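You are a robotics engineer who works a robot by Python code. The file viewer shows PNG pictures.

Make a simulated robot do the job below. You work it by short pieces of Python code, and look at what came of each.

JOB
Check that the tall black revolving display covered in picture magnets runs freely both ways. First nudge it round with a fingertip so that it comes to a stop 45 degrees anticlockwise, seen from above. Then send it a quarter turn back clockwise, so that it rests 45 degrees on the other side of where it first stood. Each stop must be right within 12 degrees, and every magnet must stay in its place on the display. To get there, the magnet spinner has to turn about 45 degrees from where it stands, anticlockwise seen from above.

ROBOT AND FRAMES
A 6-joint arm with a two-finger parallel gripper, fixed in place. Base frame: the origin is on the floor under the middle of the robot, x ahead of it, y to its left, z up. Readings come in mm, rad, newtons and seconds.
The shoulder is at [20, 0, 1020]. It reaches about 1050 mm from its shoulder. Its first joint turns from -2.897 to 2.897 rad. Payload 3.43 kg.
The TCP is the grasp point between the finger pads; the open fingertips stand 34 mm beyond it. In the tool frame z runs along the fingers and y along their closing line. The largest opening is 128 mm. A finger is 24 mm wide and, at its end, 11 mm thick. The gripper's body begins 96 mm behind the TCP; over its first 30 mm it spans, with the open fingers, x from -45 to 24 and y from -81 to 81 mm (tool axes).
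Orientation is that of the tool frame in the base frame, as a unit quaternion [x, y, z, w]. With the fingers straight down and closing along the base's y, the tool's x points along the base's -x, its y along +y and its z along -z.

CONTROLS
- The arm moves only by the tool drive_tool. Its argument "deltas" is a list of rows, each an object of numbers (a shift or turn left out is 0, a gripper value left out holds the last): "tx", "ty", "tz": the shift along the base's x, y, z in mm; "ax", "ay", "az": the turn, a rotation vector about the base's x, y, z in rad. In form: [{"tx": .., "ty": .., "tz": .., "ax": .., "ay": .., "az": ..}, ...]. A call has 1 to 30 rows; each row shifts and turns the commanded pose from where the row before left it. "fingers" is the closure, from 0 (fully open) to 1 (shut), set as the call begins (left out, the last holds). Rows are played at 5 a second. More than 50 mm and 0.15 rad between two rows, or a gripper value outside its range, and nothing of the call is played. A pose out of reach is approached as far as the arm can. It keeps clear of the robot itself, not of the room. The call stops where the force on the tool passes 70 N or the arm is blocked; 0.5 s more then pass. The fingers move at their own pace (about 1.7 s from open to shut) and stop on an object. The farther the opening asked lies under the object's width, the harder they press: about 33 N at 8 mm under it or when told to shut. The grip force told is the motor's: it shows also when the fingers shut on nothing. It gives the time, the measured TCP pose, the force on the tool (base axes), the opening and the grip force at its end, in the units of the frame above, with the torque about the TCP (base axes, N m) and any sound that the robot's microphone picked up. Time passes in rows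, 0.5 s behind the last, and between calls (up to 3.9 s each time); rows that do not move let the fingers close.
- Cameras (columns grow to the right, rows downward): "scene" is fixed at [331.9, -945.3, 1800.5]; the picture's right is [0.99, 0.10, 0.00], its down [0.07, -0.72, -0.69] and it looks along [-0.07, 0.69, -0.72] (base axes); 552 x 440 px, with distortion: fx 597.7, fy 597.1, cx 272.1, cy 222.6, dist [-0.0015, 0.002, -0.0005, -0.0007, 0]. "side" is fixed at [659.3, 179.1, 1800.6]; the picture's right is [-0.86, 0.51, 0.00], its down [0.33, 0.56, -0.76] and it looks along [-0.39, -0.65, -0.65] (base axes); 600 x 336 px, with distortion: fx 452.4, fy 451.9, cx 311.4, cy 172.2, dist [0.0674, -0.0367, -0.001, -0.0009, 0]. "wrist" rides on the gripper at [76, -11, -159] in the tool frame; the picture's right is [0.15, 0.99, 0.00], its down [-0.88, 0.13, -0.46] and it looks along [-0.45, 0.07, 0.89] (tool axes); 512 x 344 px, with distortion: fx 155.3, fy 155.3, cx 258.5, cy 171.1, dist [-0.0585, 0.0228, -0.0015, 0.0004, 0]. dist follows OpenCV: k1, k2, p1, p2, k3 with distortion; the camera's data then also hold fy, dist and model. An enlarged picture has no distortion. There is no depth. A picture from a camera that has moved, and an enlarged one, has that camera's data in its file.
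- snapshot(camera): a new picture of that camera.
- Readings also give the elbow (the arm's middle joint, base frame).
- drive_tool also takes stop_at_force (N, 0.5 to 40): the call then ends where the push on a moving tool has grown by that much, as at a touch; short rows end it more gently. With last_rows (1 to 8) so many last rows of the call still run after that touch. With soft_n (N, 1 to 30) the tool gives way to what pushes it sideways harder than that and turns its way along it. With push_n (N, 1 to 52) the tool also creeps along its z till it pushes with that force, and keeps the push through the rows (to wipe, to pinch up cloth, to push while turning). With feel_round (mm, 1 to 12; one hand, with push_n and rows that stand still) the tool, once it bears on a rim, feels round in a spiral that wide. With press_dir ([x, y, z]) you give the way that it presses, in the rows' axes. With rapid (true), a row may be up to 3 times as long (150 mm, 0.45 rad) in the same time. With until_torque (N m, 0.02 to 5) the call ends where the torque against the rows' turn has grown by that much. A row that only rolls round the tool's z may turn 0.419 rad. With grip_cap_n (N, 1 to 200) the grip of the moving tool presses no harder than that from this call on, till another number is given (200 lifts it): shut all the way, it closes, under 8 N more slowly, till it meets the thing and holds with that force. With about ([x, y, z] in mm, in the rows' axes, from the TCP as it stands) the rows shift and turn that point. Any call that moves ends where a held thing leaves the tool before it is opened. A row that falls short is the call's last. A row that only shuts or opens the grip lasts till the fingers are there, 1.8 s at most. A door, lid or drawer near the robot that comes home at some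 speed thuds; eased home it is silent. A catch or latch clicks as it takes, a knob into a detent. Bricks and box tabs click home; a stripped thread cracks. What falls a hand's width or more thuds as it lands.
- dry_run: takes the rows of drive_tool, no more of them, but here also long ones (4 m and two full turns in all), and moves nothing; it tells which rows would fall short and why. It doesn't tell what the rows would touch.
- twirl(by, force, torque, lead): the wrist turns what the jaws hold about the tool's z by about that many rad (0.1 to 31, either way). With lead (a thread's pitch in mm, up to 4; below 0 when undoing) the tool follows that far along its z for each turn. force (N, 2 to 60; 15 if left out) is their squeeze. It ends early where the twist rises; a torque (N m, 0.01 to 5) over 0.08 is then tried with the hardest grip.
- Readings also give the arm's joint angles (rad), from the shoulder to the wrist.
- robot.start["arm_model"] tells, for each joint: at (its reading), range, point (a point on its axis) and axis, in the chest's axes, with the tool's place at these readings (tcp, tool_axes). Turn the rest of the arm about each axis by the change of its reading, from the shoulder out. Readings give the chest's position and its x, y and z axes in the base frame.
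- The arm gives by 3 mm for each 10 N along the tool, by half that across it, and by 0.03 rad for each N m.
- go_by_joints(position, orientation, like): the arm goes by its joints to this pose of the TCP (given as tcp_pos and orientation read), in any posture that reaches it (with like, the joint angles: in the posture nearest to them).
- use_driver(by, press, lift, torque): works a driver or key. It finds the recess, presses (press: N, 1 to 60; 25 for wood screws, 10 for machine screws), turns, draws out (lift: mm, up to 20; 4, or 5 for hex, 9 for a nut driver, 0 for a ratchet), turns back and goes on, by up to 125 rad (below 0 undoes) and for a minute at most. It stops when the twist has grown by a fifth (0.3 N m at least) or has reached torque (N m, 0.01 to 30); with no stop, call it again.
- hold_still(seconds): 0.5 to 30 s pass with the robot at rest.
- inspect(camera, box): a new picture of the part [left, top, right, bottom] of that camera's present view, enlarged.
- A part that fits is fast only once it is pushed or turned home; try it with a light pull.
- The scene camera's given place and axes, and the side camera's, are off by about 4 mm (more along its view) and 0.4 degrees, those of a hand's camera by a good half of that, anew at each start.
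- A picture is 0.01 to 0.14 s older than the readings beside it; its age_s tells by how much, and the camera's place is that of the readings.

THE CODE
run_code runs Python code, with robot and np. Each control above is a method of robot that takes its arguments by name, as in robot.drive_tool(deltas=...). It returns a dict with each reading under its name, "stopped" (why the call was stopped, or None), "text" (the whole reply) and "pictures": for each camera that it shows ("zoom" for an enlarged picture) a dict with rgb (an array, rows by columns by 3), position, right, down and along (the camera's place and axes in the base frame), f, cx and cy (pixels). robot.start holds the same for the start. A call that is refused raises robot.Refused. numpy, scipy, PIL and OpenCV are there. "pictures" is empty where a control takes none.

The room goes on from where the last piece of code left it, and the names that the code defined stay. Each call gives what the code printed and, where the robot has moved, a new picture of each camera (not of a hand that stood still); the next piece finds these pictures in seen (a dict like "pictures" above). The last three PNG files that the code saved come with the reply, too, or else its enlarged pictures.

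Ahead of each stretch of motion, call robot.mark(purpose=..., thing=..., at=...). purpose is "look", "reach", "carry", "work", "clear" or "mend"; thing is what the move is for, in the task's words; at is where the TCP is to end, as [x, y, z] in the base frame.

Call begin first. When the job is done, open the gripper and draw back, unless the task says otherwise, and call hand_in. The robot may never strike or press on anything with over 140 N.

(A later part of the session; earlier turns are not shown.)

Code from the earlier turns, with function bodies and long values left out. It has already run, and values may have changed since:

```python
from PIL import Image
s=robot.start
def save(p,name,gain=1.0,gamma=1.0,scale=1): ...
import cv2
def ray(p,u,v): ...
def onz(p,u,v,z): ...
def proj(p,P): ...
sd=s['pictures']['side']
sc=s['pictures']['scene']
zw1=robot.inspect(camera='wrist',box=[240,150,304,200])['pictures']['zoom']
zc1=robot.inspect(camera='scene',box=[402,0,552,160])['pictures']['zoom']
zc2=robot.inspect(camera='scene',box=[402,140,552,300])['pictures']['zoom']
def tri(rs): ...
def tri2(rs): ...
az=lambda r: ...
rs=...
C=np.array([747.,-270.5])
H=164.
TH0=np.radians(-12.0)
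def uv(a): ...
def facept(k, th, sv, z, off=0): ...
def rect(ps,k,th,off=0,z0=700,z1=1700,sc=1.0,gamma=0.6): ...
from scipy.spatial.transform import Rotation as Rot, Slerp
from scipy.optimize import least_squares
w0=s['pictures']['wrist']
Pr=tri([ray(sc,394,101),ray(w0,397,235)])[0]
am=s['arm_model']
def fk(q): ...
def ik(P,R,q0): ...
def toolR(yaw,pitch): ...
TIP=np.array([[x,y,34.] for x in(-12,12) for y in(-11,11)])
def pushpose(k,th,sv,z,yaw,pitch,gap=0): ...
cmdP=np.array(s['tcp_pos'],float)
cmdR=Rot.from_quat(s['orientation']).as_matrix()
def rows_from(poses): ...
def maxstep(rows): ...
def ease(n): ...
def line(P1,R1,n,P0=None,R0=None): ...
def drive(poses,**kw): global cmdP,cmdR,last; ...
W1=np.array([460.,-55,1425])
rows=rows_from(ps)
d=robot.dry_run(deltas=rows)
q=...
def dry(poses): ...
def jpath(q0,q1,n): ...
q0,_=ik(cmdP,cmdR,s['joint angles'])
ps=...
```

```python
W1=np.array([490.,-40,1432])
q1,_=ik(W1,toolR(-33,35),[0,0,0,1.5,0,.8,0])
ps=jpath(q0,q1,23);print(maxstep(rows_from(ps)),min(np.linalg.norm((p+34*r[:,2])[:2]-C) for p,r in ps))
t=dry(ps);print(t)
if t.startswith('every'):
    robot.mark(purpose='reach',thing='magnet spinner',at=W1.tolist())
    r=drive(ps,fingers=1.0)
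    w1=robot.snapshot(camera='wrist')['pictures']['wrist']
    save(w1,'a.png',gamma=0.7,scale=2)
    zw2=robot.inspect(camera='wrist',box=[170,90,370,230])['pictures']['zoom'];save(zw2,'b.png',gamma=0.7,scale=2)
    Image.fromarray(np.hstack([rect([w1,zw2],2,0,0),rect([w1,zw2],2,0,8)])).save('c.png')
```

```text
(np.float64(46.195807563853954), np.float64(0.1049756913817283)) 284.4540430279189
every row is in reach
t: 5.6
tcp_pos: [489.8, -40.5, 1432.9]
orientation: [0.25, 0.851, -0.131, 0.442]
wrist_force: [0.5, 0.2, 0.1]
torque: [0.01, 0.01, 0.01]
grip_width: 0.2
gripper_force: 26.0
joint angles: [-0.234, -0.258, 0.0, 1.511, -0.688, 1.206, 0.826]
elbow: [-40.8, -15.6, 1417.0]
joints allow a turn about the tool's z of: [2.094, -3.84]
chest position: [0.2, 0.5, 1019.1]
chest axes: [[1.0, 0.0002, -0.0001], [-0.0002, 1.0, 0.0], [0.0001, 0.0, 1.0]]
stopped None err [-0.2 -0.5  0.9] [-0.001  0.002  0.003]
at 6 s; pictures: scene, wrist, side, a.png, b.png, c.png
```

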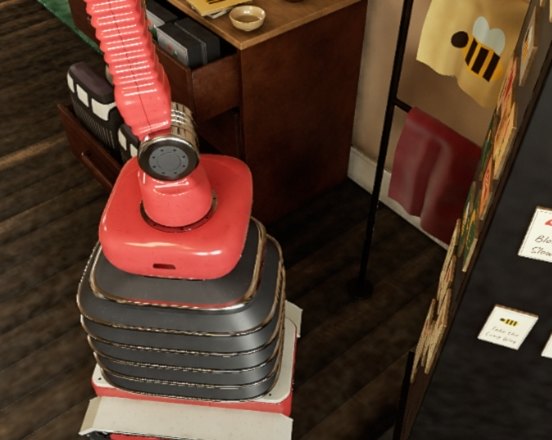

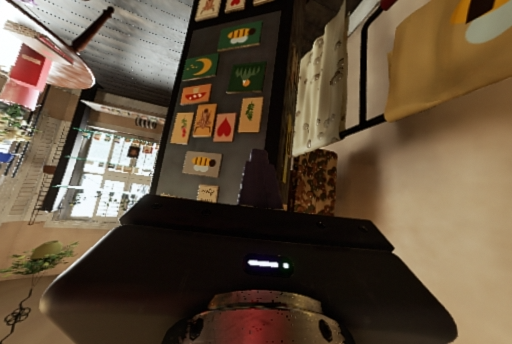

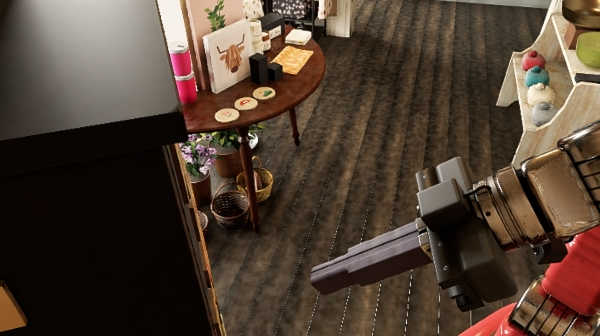

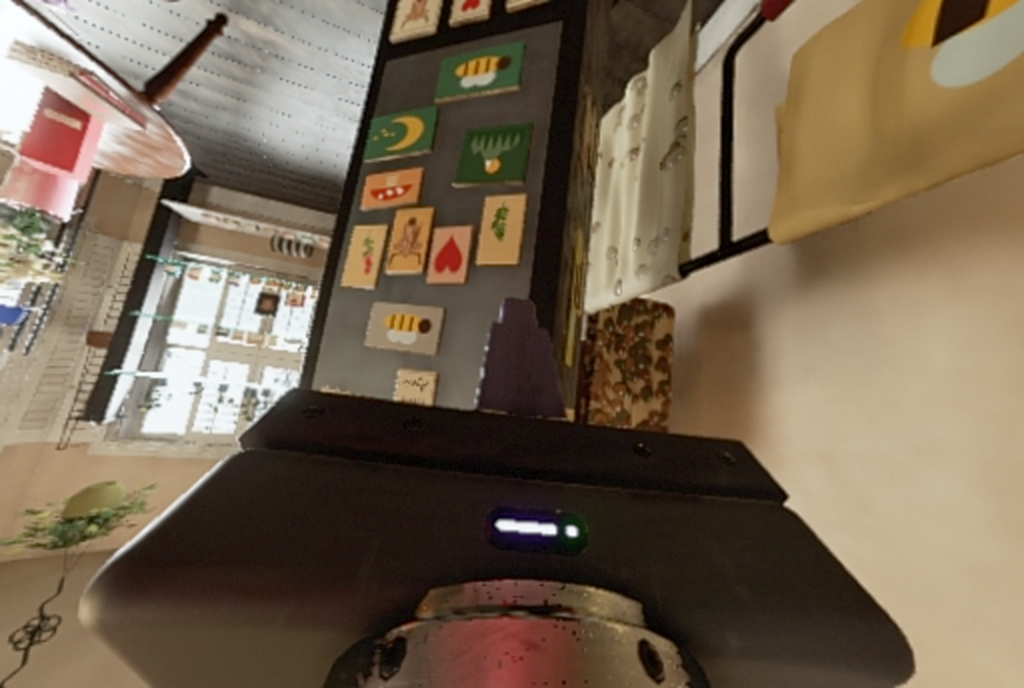

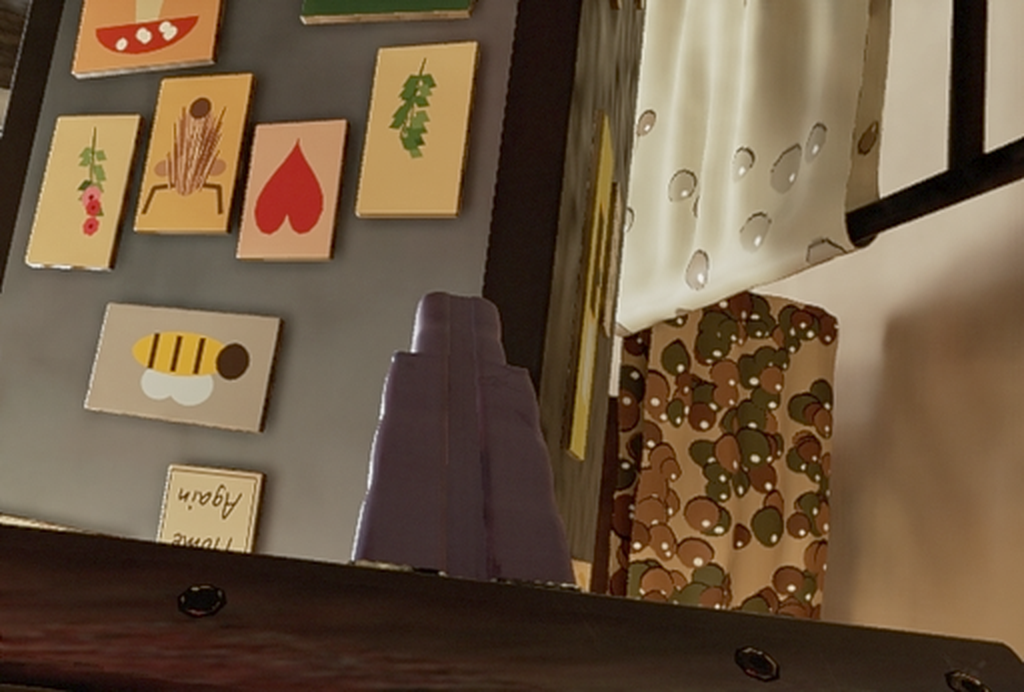

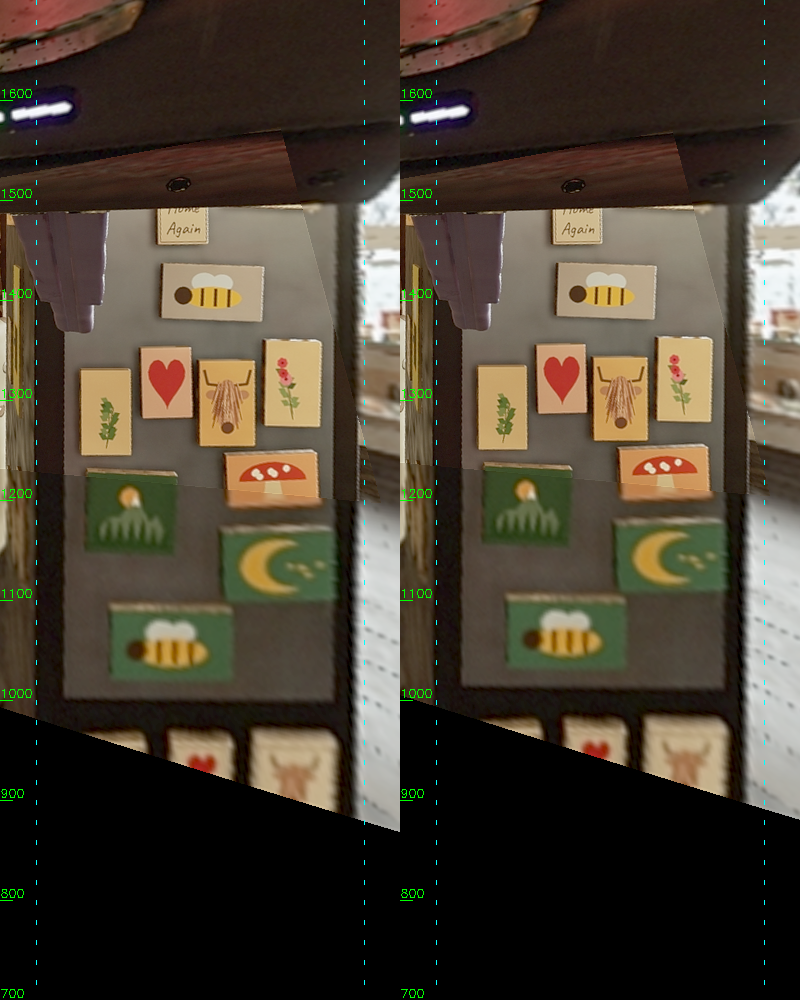

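```python
zw3=robot.inspect(camera='wrist',box=[255,110,315,215])['pictures']['zoom'];save(zw3,'a.png',gamma=0.5,scale=2)
zw4=robot.inspect(camera='wrist',box=[140,90,230,200])['pictures']['zoom'];save(zw4,'b.png',gamma=0.6,scale=2)
zw5=robot.inspect(camera='wrist',box=[170,0,320,110])['pictures']['zoom'];save(zw5,'c.png',gamma=0.6,scale=2)
print(w1['position'])
```

```text
[ 337.    44.6 1461.1]
at 6 s; pictures: a.png, b.png, c.png
```

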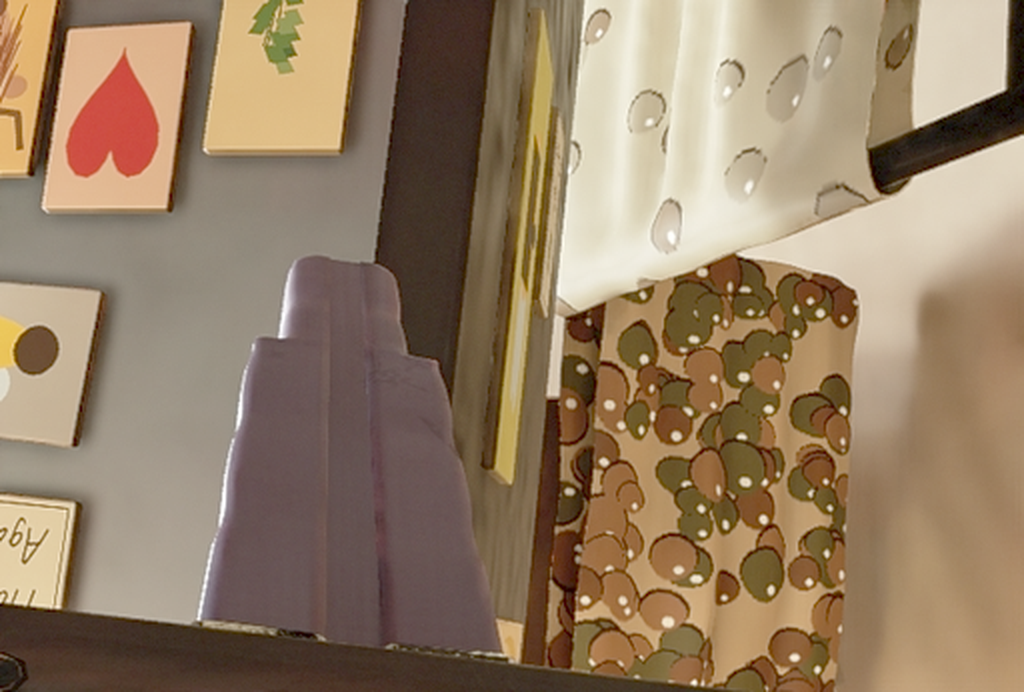

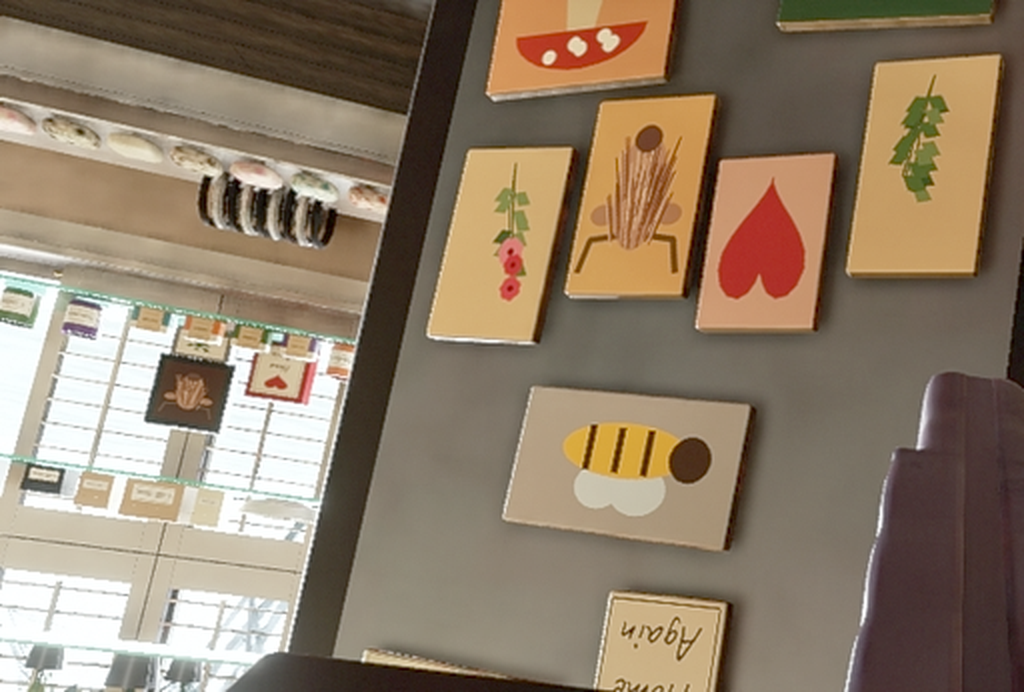

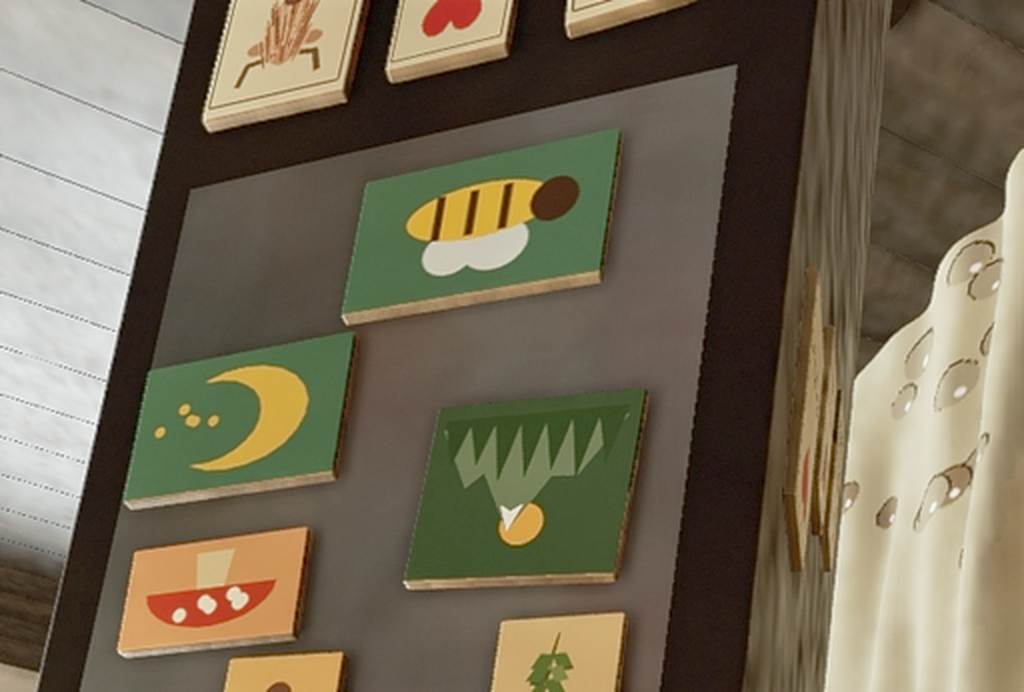

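```python
h=lambda p,u,v: ray(p,u/2-.25,v/2-.25)
for r in [h(zw4,434,0),h(zw4,286,650),h(zw5,195,0),h(zw5,40,680),h(zw3,493,0),h(zw3,452,380),h(zw5,819,0),h(zw5,745,690),h(zw3,585,0),h(zw3,523,650),h(zw5,893,0),h(zw5,824,690)]: print(round(az(r),2),end=' ')
P1,e=tri2([ray(zw1,114,345),ray(zc2,462,0),h(zw4,286,650)]);print('\nP1',P1,e)
P2,e=tri2([rs[1],rs[2],rs[4],h(zw3,452,380)]);print('P2',P2,e)
print(tri2([rs[4],h(zw3,452,380)]),tri2([rs[2],h(zw3,452,380)]))
print(np.linalg.norm(P1-P2),np.degrees(np.arctan2(*(P2-P1)[::-1])))
# magnet corners
print('bee top P1 side',tri([h(zc1,990,262),h(zw4,502,518)]))
print('bee top P2 side',tri([h(zc1,1002,33),h(zw4,725,548)]))
print('bee bottom P1 side',tri([h(zc1,914,474),h(zw4,533,386)]))
print('flower top P1 side',tri([h(zc1,876,705),h(zw4,427,337)]))
print('green bee bottom P1 side',tri([h(zc2,571,645),h(zw5,367,182)]))
print('green bee top P2 side',tri([h(zc2,656,229),h(zw5,598,272)]))
def onface(r,k,th,off=0):
    a=TH0+th+k*np.pi/2;n=np.r_[uv(a),0];t=np.r_[uv(a+np.pi/2),0];o,d=r
    c=np.r_[C,0];l=(H+off-(o-c)@n)/(d@n);P=o+l*d
    return np.array([(P-c)@t,P[2]])
for q in [(452,380),(486,465),(530,10),(523,650),(500,620)]: print(q,onface(h(zw3,*q),1,0))
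print('sheet bottom dir',[np.degrees(np.arctan2(*(onz(zw5,368,33,1000)-onz(zw5,95,95,1000))[1::-1]))])
print('side magnet',onface(ray(sd,27,326),1,0,6),onface(ray(sd,3,281),1,0,0))
```

```text
-63.49 -63.61 -63.27 -63.43 -22.71 -22.75 -22.29 -22.38 -17.26 -17.37 -16.93 -17.31 
P1 [ 555.223 -396.665] [0.5724000046323173, -0.7083985379331543, -0.6849768128055537]
P2 [622.217 -75.657] [0.7594275444222419, -0.012881000061524818, 0.5962067528197952, -0.6260784600913631]
(array([621.744, -74.78 ]), [-7.111131265300123e-14, -2.225826497226646e-14]) (array([622.403, -75.056]), [4.9324018123272555e-14, 1.217638003523635e-13])
327.9245466249606 78.21180171458766
bee top P1 side (array([ 570.232, -290.953, 1435.639]), [np.float64(2.21145216843385), np.float64(2.2114521684336856)])
bee top P2 side (array([ 590.889, -194.073, 1438.984]), [np.float64(2.3548018307984564), np.float64(2.3548018307981096)])
bee bottom P1 side (array([ 570.686, -288.261, 1382.134]), [np.float64(2.031435488779263), np.float64(2.031435488779339)])
flower top P1 side (array([ 558.681, -346.342, 1362.24 ]), [np.float64(1.1985540565028467), np.float64(1.1985540565024984)])
green bee bottom P1 side (array([ 577.865, -260.845, 1027.351]), [np.float64(0.5326732703450076), np.float64(0.5326732703450348)])
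green bee top P2 side (array([ 601.717, -146.044, 1097.676]), [np.float64(0.10375553495347703), np.float64(0.10375553495343388)])
(452, 380) [ 155.83 1403.93]
(486, 465) [  64.668 1420.646]
(530, 10) [  69.272 1227.105]
(523, 650) [-160.537 1506.604]
(500, 620) [ -31.502 1484.809]
sheet bottom dir [np.float64(77.5351302256058)]
side magnet [  34.703 1480.271] [  36.343 1528.731]
at 6 s; pictures: none, as the robot has not moved
```

```python
TH0=np.radians(-12.0);H=164.;C=(P1+P2)/2+H*uv(TH0);print(C)
S1,Z1,PIT=133,1440,35
yaw1=lambda th:-48+(th+3)*26/48
def pose1(th,gap=0): return pushpose(1,th,S1,Z1,yaw1(th),PIT,gap)
def bez(ctrl,R1,n):
    ctrl=np.array([cmdP]+list(ctrl));sl=Slerp([0,1],Rot.from_matrix([cmdR,R1]));out=[]
    for u in ease(n):
        c=ctrl.copy()
        while len(c)>1:c=c[:-1]*(1-u)+c[1:]*u
        out.append((c[0],sl(u).as_matrix()))
    return out
FING=np.array([[x,y*w,z] for x in(-12,12) for y in(-1,1) for z,w in[(34,11),(24,11),(14,11),(4,17),(-10,18),(-25,19),(-40,20),(-70,22),(-96,24)]]+[[x,y,z] for x in(-45,24) for y in(-100,0,100) for z in(-96,-160)])
def clear(pose,th):
    P=(pose[0]+FING@pose[1].T)[:,:2]-C;a=TH0+np.radians(th)
    q=np.abs(np.stack([P@uv(a),P@uv(a+np.pi/2)],1))-H
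    return (np.linalg.norm(np.maximum(q,0),axis=1)+np.minimum(q.max(1),0)).min()
Pa,Ra=pose1(-4)
n1=np.r_[uv(TH0+np.pi/2),0]
ps=bez([Pa+[-60,50,0],Pa+n1*35],Ra,12)
print([round(clear(p,0)) for p in ps],maxstep(rows_from(ps)))
def ramp(a,b,step,up=3,down=3):
    n=int(np.ceil(abs(b-a)/step+(up+down)/2));w=np.ones(n)
    w[:up]=np.arange(1,up+1)/(up+1);w[n-down:]=np.arange(down,0,-1)/(down+1)
    return a+(b-a)*np.cumsum(w)/w.sum()
push=[pose1(t) for t in ramp(-4,25,1.15,2,3)];print(len(push))
t=dry(ps+push[::3]+[pose1(45)]);print(t)
if t.startswith('every'):
    robot.mark(purpose='reach',thing='magnet spinner',at=Pa.tolist())
    drive(ps)
    robot.mark(purpose='work',thing='magnet spinner',at=push[-1][0].tolist())
    r=drive(push,stop_at_force=12)
    pa=r['pictures'];print(pa.keys())
    if 'side' in pa: save(pa['side'],'a.png',gamma=0.6,scale=2)
```

```text
[ 749.136 -270.259]
[98, 89, 77, 65, 52, 42, 39, 42, 44, 44, 44, 44] (np.float64(22.580675198526), np.float64(0.033592706296481666))
28
every row is in reach
t: 8.4
tcp_pos: [660.5, -8.1, 1461.0]
orientation: [0.362, 0.809, -0.192, 0.421]
wrist_force: [-0.3, 0.3, 0.2]
torque: [0.02, -0.05, 0.03]
grip_width: 0.2
gripper_force: 26.2
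joint angles: [-0.283, 0.417, 0.0, 0.623, -0.836, 1.559, 0.89]
elbow: [208.2, 52.0, 1365.7]
joints allow a turn about the tool's z of: [2.094, -3.84]
chest position: [0.4, 0.5, 1019.1]
chest axes: [[1.0, 0.0001, -0.0003], [-0.0001, 1.0, 0.0], [0.0003, 0.0, 1.0]]
stopped None err [1.593 0.271 1.498] [-0.006  0.003  0.003]
t: 15.6
tcp_pos: [556.9, -114.2, 1459.9]
orientation: [0.248, 0.852, -0.129, 0.443]
wrist_force: [-0.9, 2.5, 1.3]
torque: [-0.01, 0.01, 0.05]
grip_width: 0.2
gripper_force: 25.4
joint angles: [0.009, -0.089, 0.0, 1.283, -0.501, 1.122, 0.578]
elbow: [22.6, 1.4, 1417.4]
joints allow a turn about the tool's z of: [2.443, -3.491]
chest position: [0.3, 0.6, 1019.1]
chest axes: [[1.0, 0.0, -0.0001], [0.0, 1.0, -0.0001], [0.0001, 0.0001, 1.0]]
stopped None err [ 0.484 -1.199  0.398] [0.    0.001 0.006]
dict_keys([])
at 16 s; pictures: scene, wrist, side
```

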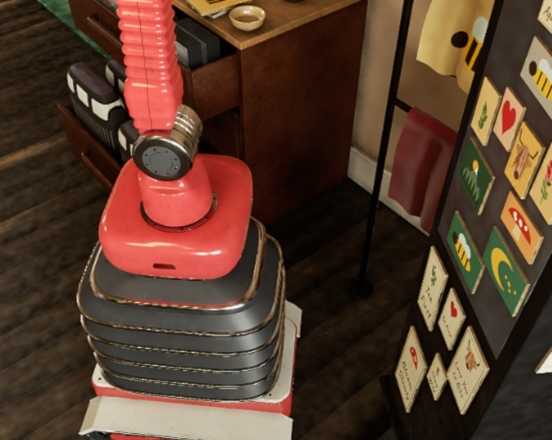

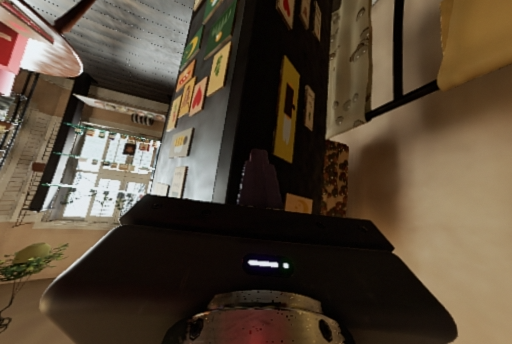

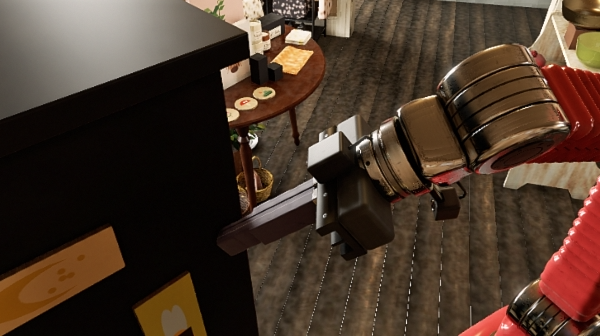

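```python
def overlay(p,th,name,scale=2,gamma=0.55):
    a=((p['rgb']/255.)**gamma*255).astype(np.uint8);a=cv2.resize(a,None,fx=scale,fy=scale,interpolation=cv2.INTER_CUBIC)
    def seg(A,B,col):
        P=A+(B-A)*np.linspace(0,1,60)[:,None];rel=P-p['position'];ok=(rel@p['along'])/np.linalg.norm(rel,axis=1)>(0.4 if p['f']<200 else 0.72)
        for q in proj(p,P)[ok]: cv2.circle(a,tuple(int(round(x)) for x in (q+.5)*scale-.5),1,col,-1)
    for k in range(4):
        c=lambda k,hh,z:np.r_[C+hh*2**.5*uv(TH0+np.radians(th+45+90*k)),z]
        seg(c(k,180.5,1650),c(k+1,180.5,1650),(0,255,0));seg(c(k,H,395),c(k,H,1630),(0,255,255));seg(c(k,180.5,395),c(k+1,180.5,395),(0,255,0))
    Image.fromarray(a).save(name)
def edgeang(p,a,b):
    d=onz(p,*b,1650)-onz(p,*a,1650);return np.degrees(np.arctan2(d[1],d[0]))
sd1=robot.snapshot(camera='side')['pictures']['side'];sc1=robot.snapshot(camera='scene')['pictures']['scene']
print(edgeang(sd1,(247,32),(0,120))+12.6,onz(sd1,247,32,1650),np.abs(sd1['rgb'].astype(float)-seen['side']['rgb']).mean())
overlay(sd1,25,'a.png');overlay(sc1,25,'b.png')
```

```text
26.203509321414295 [ 526.925 -144.256 1650.   ] 0.7914682539682539
at 16 s; pictures: a.png, b.png
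```

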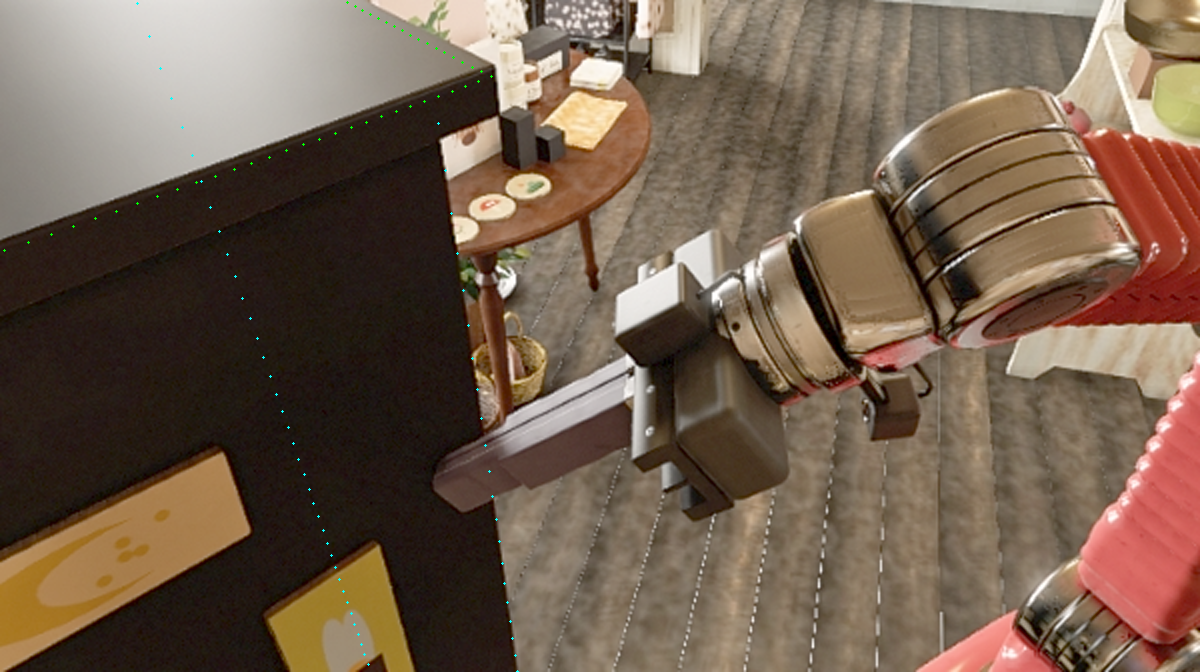

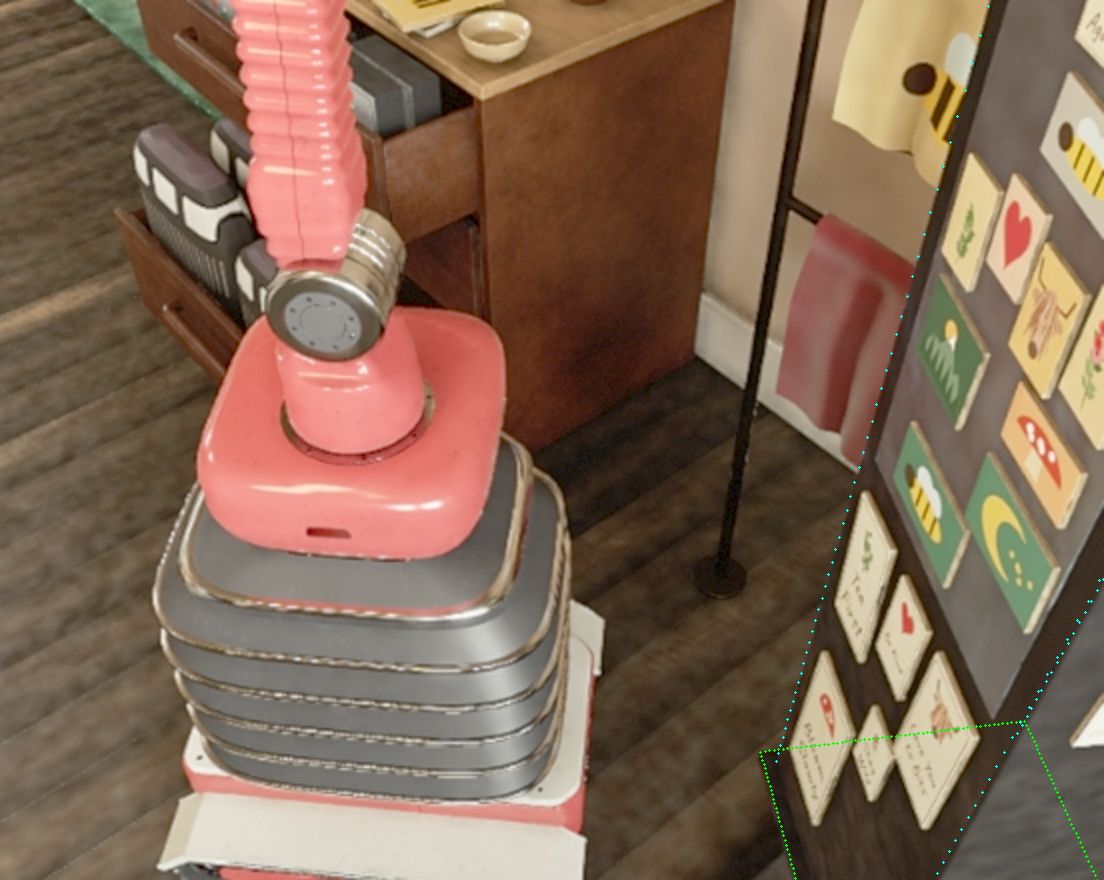

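```python
S2,Z2=-118,1415
yaw2=lambda th:-8+(th-49)*(32/94)
def pose2(th,gap=0): return pushpose(2,th,S2,Z2,yaw2(th),np.interp(th,[-45,49],[30,35]),gap)
push=[pose1(t) for t in ramp(25,44.5,1.2,2,3)]
Pe,Re=push[-1]
Rm=toolR(-15,35);Pm=np.r_[C+285*uv(TH0+np.radians(180)),1430]-34*Rm[:,2]
keep=(cmdP,cmdR);cmdP,cmdR=Pe,Re
off=bez([Pe+np.r_[uv(np.radians(150))*45,0]],Rm,1)  # placeholder for shape
off=bez([Pe+np.r_[uv(np.radians(150))*45,0],Pm+[0,25,0],Pm],Rm,7)
cmdP,cmdR=Pm,Rm
Pb,Rb=pose2(49)
on=bez([Pm+[0,-30,0],Pb+np.r_[uv(np.radians(200))*35,0],Pb],Rb,8)
cmdP,cmdR=keep
print(Pm,[round(clear(p,45)) for p in off+on])
t=dry(push[::4]+off+on+[pose2(x) for x in(30,10,-10,-30,-45)]);print(t)
if t.startswith('every'):
    robot.mark(purpose='work',thing='magnet spinner',at=Pe.tolist())
    r=drive(push,stop_at_force=12)
    if not r['stopped']:
        robot.mark(purpose='clear',thing='magnet spinner',at=Pm.tolist())
        drive(off)
        sd2a=robot.snapshot(camera='side')['pictures']['side']
        robot.hold_still(seconds=2.0)
        sd2=robot.snapshot(camera='side')['pictures']['side'];sc2=robot.snapshot(camera='scene')['pictures']['scene'];w2=robot.snapshot(camera='wrist')['pictures']['wrist']
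        overlay(sd2,45,'a.png');overlay(sc2,45,'b.png')
        Image.fromarray(np.hstack([rect([sc2],2,np.radians(45),6),rect([w2],2,np.radians(45),6),rect([w2],1,np.radians(45),6),rect([sd2],1,np.radians(45),6)])).save('c.png')
```

```text
[ 443.462 -203.795 1449.502] [8, 21, 33, 41, 46, 48, 47, 45, 40, 36, 35, 31, 22, 12, 8]
every row is in reach
t: 19.7
tcp_pos: [517.4, -181.9, 1460.5]
orientation: [0.172, 0.871, -0.089, 0.452]
wrist_force: [-1.7, 1.2, -0.6]
torque: [0.01, 0.04, 0.02]
grip_width: 0.2
gripper_force: 26.2
joint angles: [0.33, -0.183, 0.0, 1.37, -0.059, 0.998, 0.07]
elbow: [-9.4, 12.4, 1418.1]
joints allow a turn about the tool's z of: [2.967, -2.967]
chest position: [0.2, 0.5, 1019.1]
chest axes: [[1.0, 0.0, 0.0], [0.0, 1.0, -0.0001], [0.0, 0.0001, 1.0]]
stopped None err [0.756 0.855 0.998] [ 0.001  0.002 -0.001]
t: 21.6
tcp_pos: [443.5, -203.6, 1449.5]
orientation: [0.113, 0.879, -0.06, 0.459]
wrist_force: [-0.1, -0.5, -0.2]
torque: [0.02, 0.0, 0.02]
grip_width: 0.2
gripper_force: 25.9
joint angles: [0.593, -0.321, 0.0, 1.517, 0.319, 1.035, -0.365]
elbow: [-51.8, 48.2, 1410.2]
joints allow a turn about the tool's z of: [3.316, -2.618]
chest position: [0.2, 0.5, 1019.1]
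chest axes: [[1.0, 0.0, -0.0001], [0.0, 1.0, 0.0], [0.0001, 0.0, 1.0]]
stopped None err [ 0.038  0.195 -0.002] [-0.002 -0.002  0.005]
at 24 s; pictures: scene, wrist, side, a.png, b.png, c.png
```

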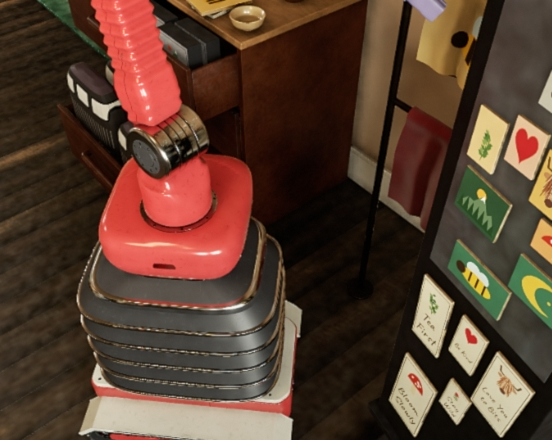

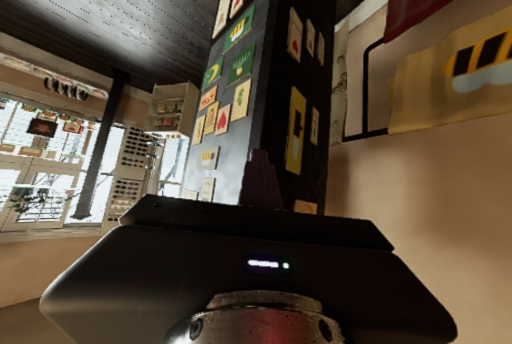

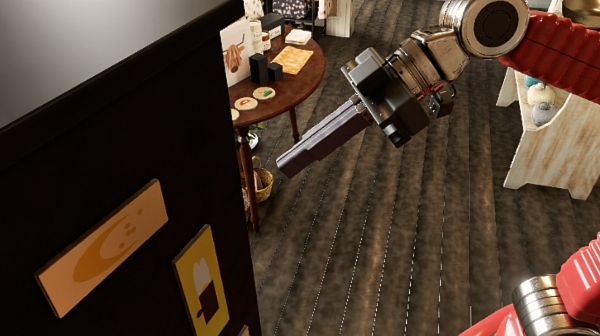

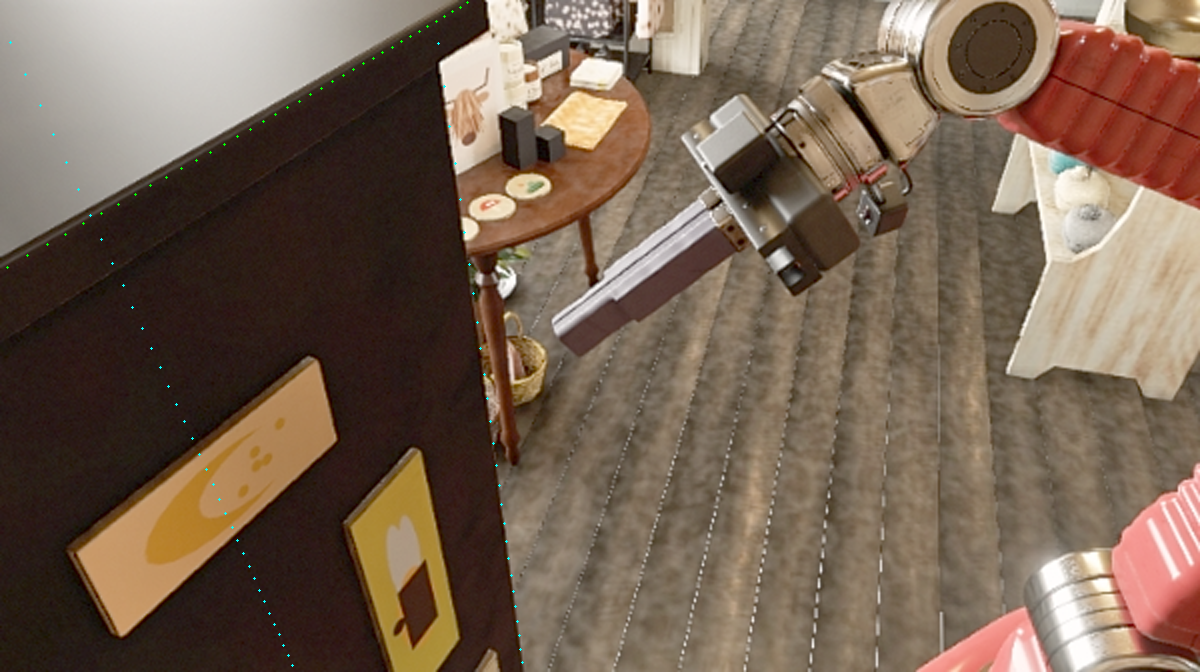

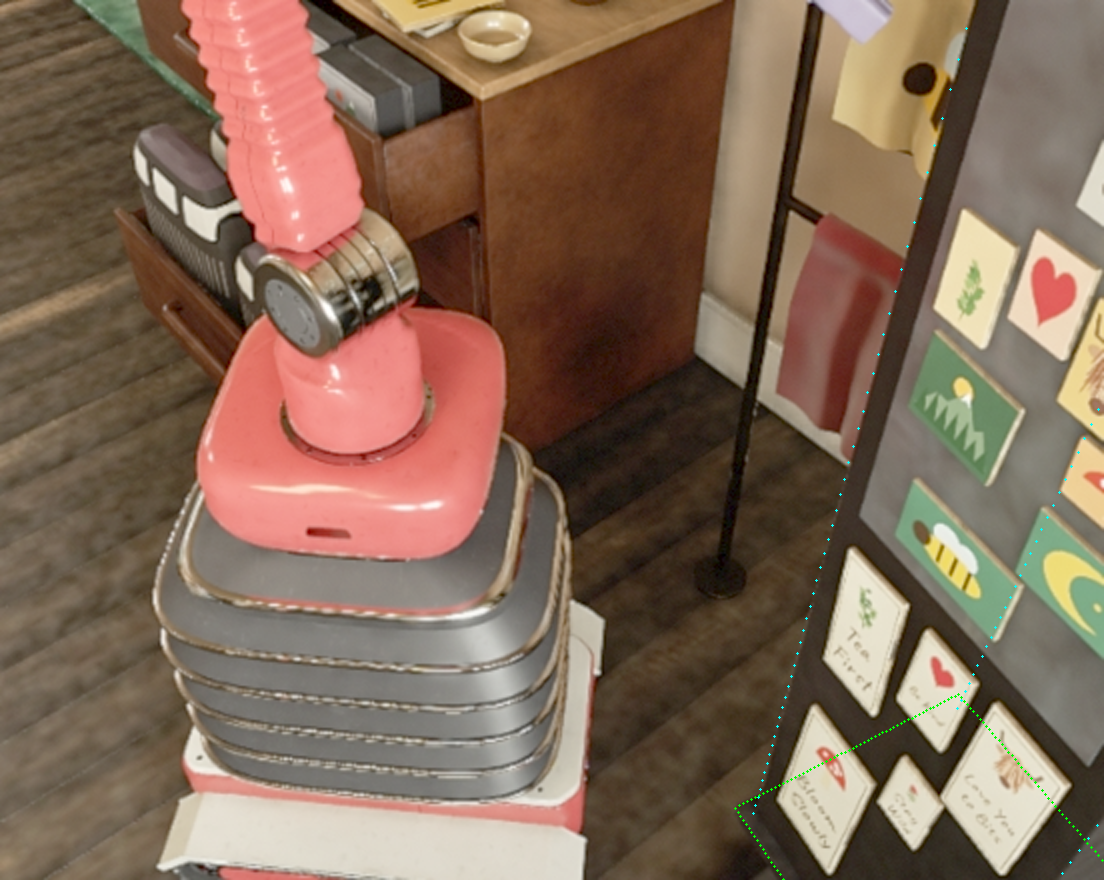

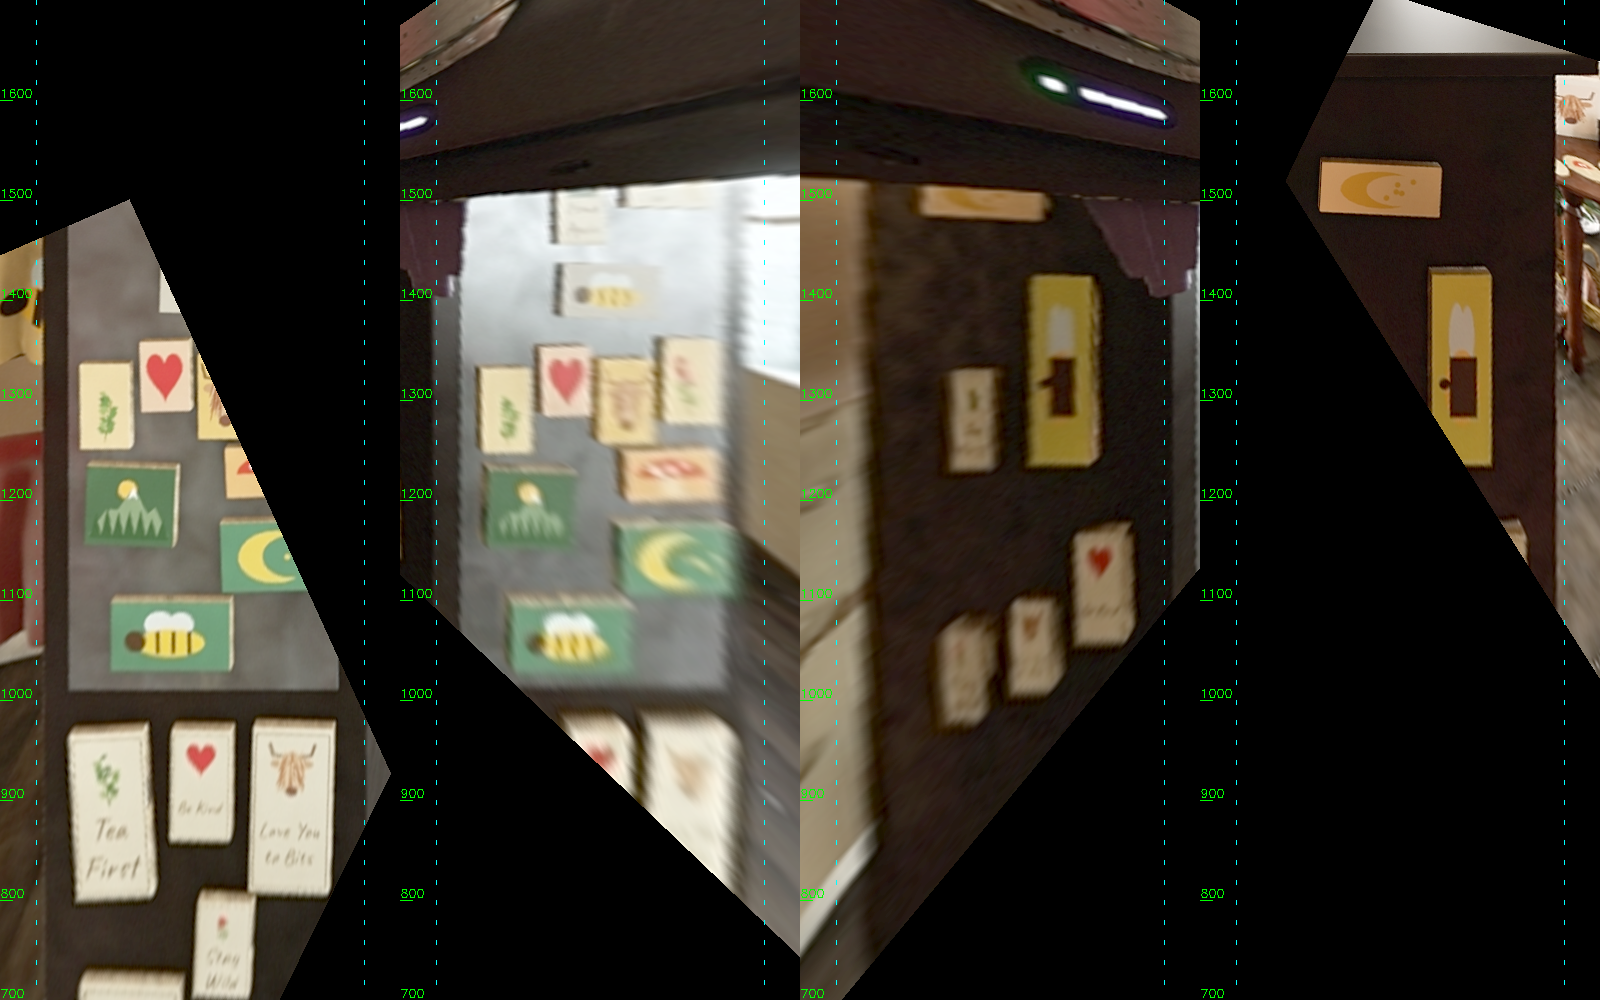

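```python
print('angle',edgeang(sd2,(226,0),(0,129))+12.6,'diff',np.abs(sd2['rgb'][:,:270].astype(float)-sd2a['rgb'][:,:270]).mean())
print('rack junction',tri([ray(w1,363,124),ray(w2,365,135)]),'towel corner',tri([ray(w1,387,120),ray(w2,390,133)]))
push2=[pose2(t) for t in ramp(49,-44.5,3.4,1,3)];ths=ramp(49,-44.5,3.4,1,3);print(len(push2),maxstep(rows_from(on+push2)))
def clearb(pose,th):
    global FING
    k=FING;FING=k[-12:];c=clear(pose,th);FING=k;return c
print([round(clear(p,t),1) for p,t in zip(push2,ths)]);print([round(clearb(p,t)) for p,t in zip(push2,ths)])
print(push2[-1][0]+FING[-12:]@push2[-1][1].T)
```

```text
angle 46.1407236322924 diff 0.7947126690182246
rack junction (array([ 859.505,   95.455, 1218.296]), [np.float64(2.3983368131311535), np.float64(2.3983368131311966)]) towel corner (array([ 799.156,  142.295, 1237.062]), [np.float64(1.398536773219529), np.float64(1.398536773219817)])
30 (np.float64(23.21326887069008), np.float64(0.022430207965083403))
[np.float64(-0.0), np.float64(0.0), np.float64(0.0), np.float64(0.0), np.float64(0.0), np.float64(0.0), np.float64(-0.0), np.float64(0.0), np.float64(-0.0), np.float64(0.0), np.float64(-0.0), np.float64(0.0), np.float64(-0.0), np.float64(-0.0), np.float64(-0.0), np.float64(-0.0), np.float64(0.0), np.float64(0.0), np.float64(0.0), np.float64(-0.0), np.float64(0.0), np.float64(0.0), np.float64(0.0), np.float64(0.0), np.float64(0.0), np.float64(0.0), np.float64(-0.0), np.float64(-0.0), np.float64(0.0), np.float64(0.0)]
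[72, 73, 75, 77, 79, 81, 83, 84, 86, 87, 88, 90, 91, 91, 92, 93, 93, 94, 94, 94, 94, 90, 87, 84, 80, 76, 72, 69, 67, 66]
[[ 618.907  -80.071 1519.013]
 [ 576.354  -44.58  1551.039]
 [ 682.958   -3.276 1519.013]
 [ 640.405   32.215 1551.039]
 [ 747.009   73.519 1519.013]
 [ 704.456  109.01  1551.039]
 [ 592.391  -57.956 1459.273]
 [ 549.839  -22.465 1491.299]
 [ 656.442   18.839 1459.273]
 [ 613.89    54.33  1491.299]
 [ 720.493   95.634 1459.273]
 [ 677.941  131.125 1491.299]]
at 24 s; pictures: none, as the robot has not moved
```

```python
t=dry(on+push2[::2]+[push2[-1]]);print(t)
if t.startswith('every'):
    robot.mark(purpose='reach',thing='magnet spinner',at=Pb.tolist())
    drive(on)
    robot.mark(purpose='work',thing='magnet spinner',at=push2[-1][0].tolist())
    r=drive(push2,stop_at_force=12)
    sd3=robot.snapshot(camera='side')['pictures']['side'];sc3=robot.snapshot(camera='scene')['pictures']['scene']
    overlay(sd3,-45,'a.png');overlay(sc3,-45,'b.png')
```

```text
every row is in reach
t: 25.6
tcp_pos: [511.4, -279.0, 1434.7]
orientation: [0.06, 0.885, -0.033, 0.461]
wrist_force: [-0.6, 0.6, 0.3]
torque: [-0.04, -0.03, -0.01]
grip_width: 0.2
gripper_force: 25.4
joint angles: [0.717, -0.077, 0.0, 1.342, 0.536, 1.07, -0.641]
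elbow: [25.4, -4.9, 1420.7]
joints allow a turn about the tool's z of: [3.665, -2.269]
chest position: [0.3, 0.5, 1019.1]
chest axes: [[1.0, 0.0, -0.0002], [0.0, 1.0, 0.0], [0.0002, 0.0, 1.0]]
stopped None err [ 1.933 -0.549  0.198] [-0.003 -0.     0.003]
t: 40.3
tcp_pos: [729.9, -42.6, 1430.9]
orientation: [0.294, 0.816, -0.171, 0.468]
wrist_force: [-1.1, 2.7, 0.3]
torque: [0.05, 0.07, 0.0]
grip_width: 0.2
gripper_force: 26.2
joint angles: [-0.176, 0.41, 0.0, 0.766, -0.771, 1.246, 0.84]
elbow: [212.9, 31.7, 1370.0]
joints allow a turn about the tool's z of: [2.094, -3.84]
chest position: [0.5, 0.5, 1019.1]
chest axes: [[1.0, 0.0, -0.0004], [0.0, 1.0, -0.0001], [0.0004, 0.0001, 1.0]]
stopped None err [ 0.406 -0.51  -1.114] [-0.001  0.005  0.001]
at 40 s; pictures: scene, wrist, side, a.png, b.png
```

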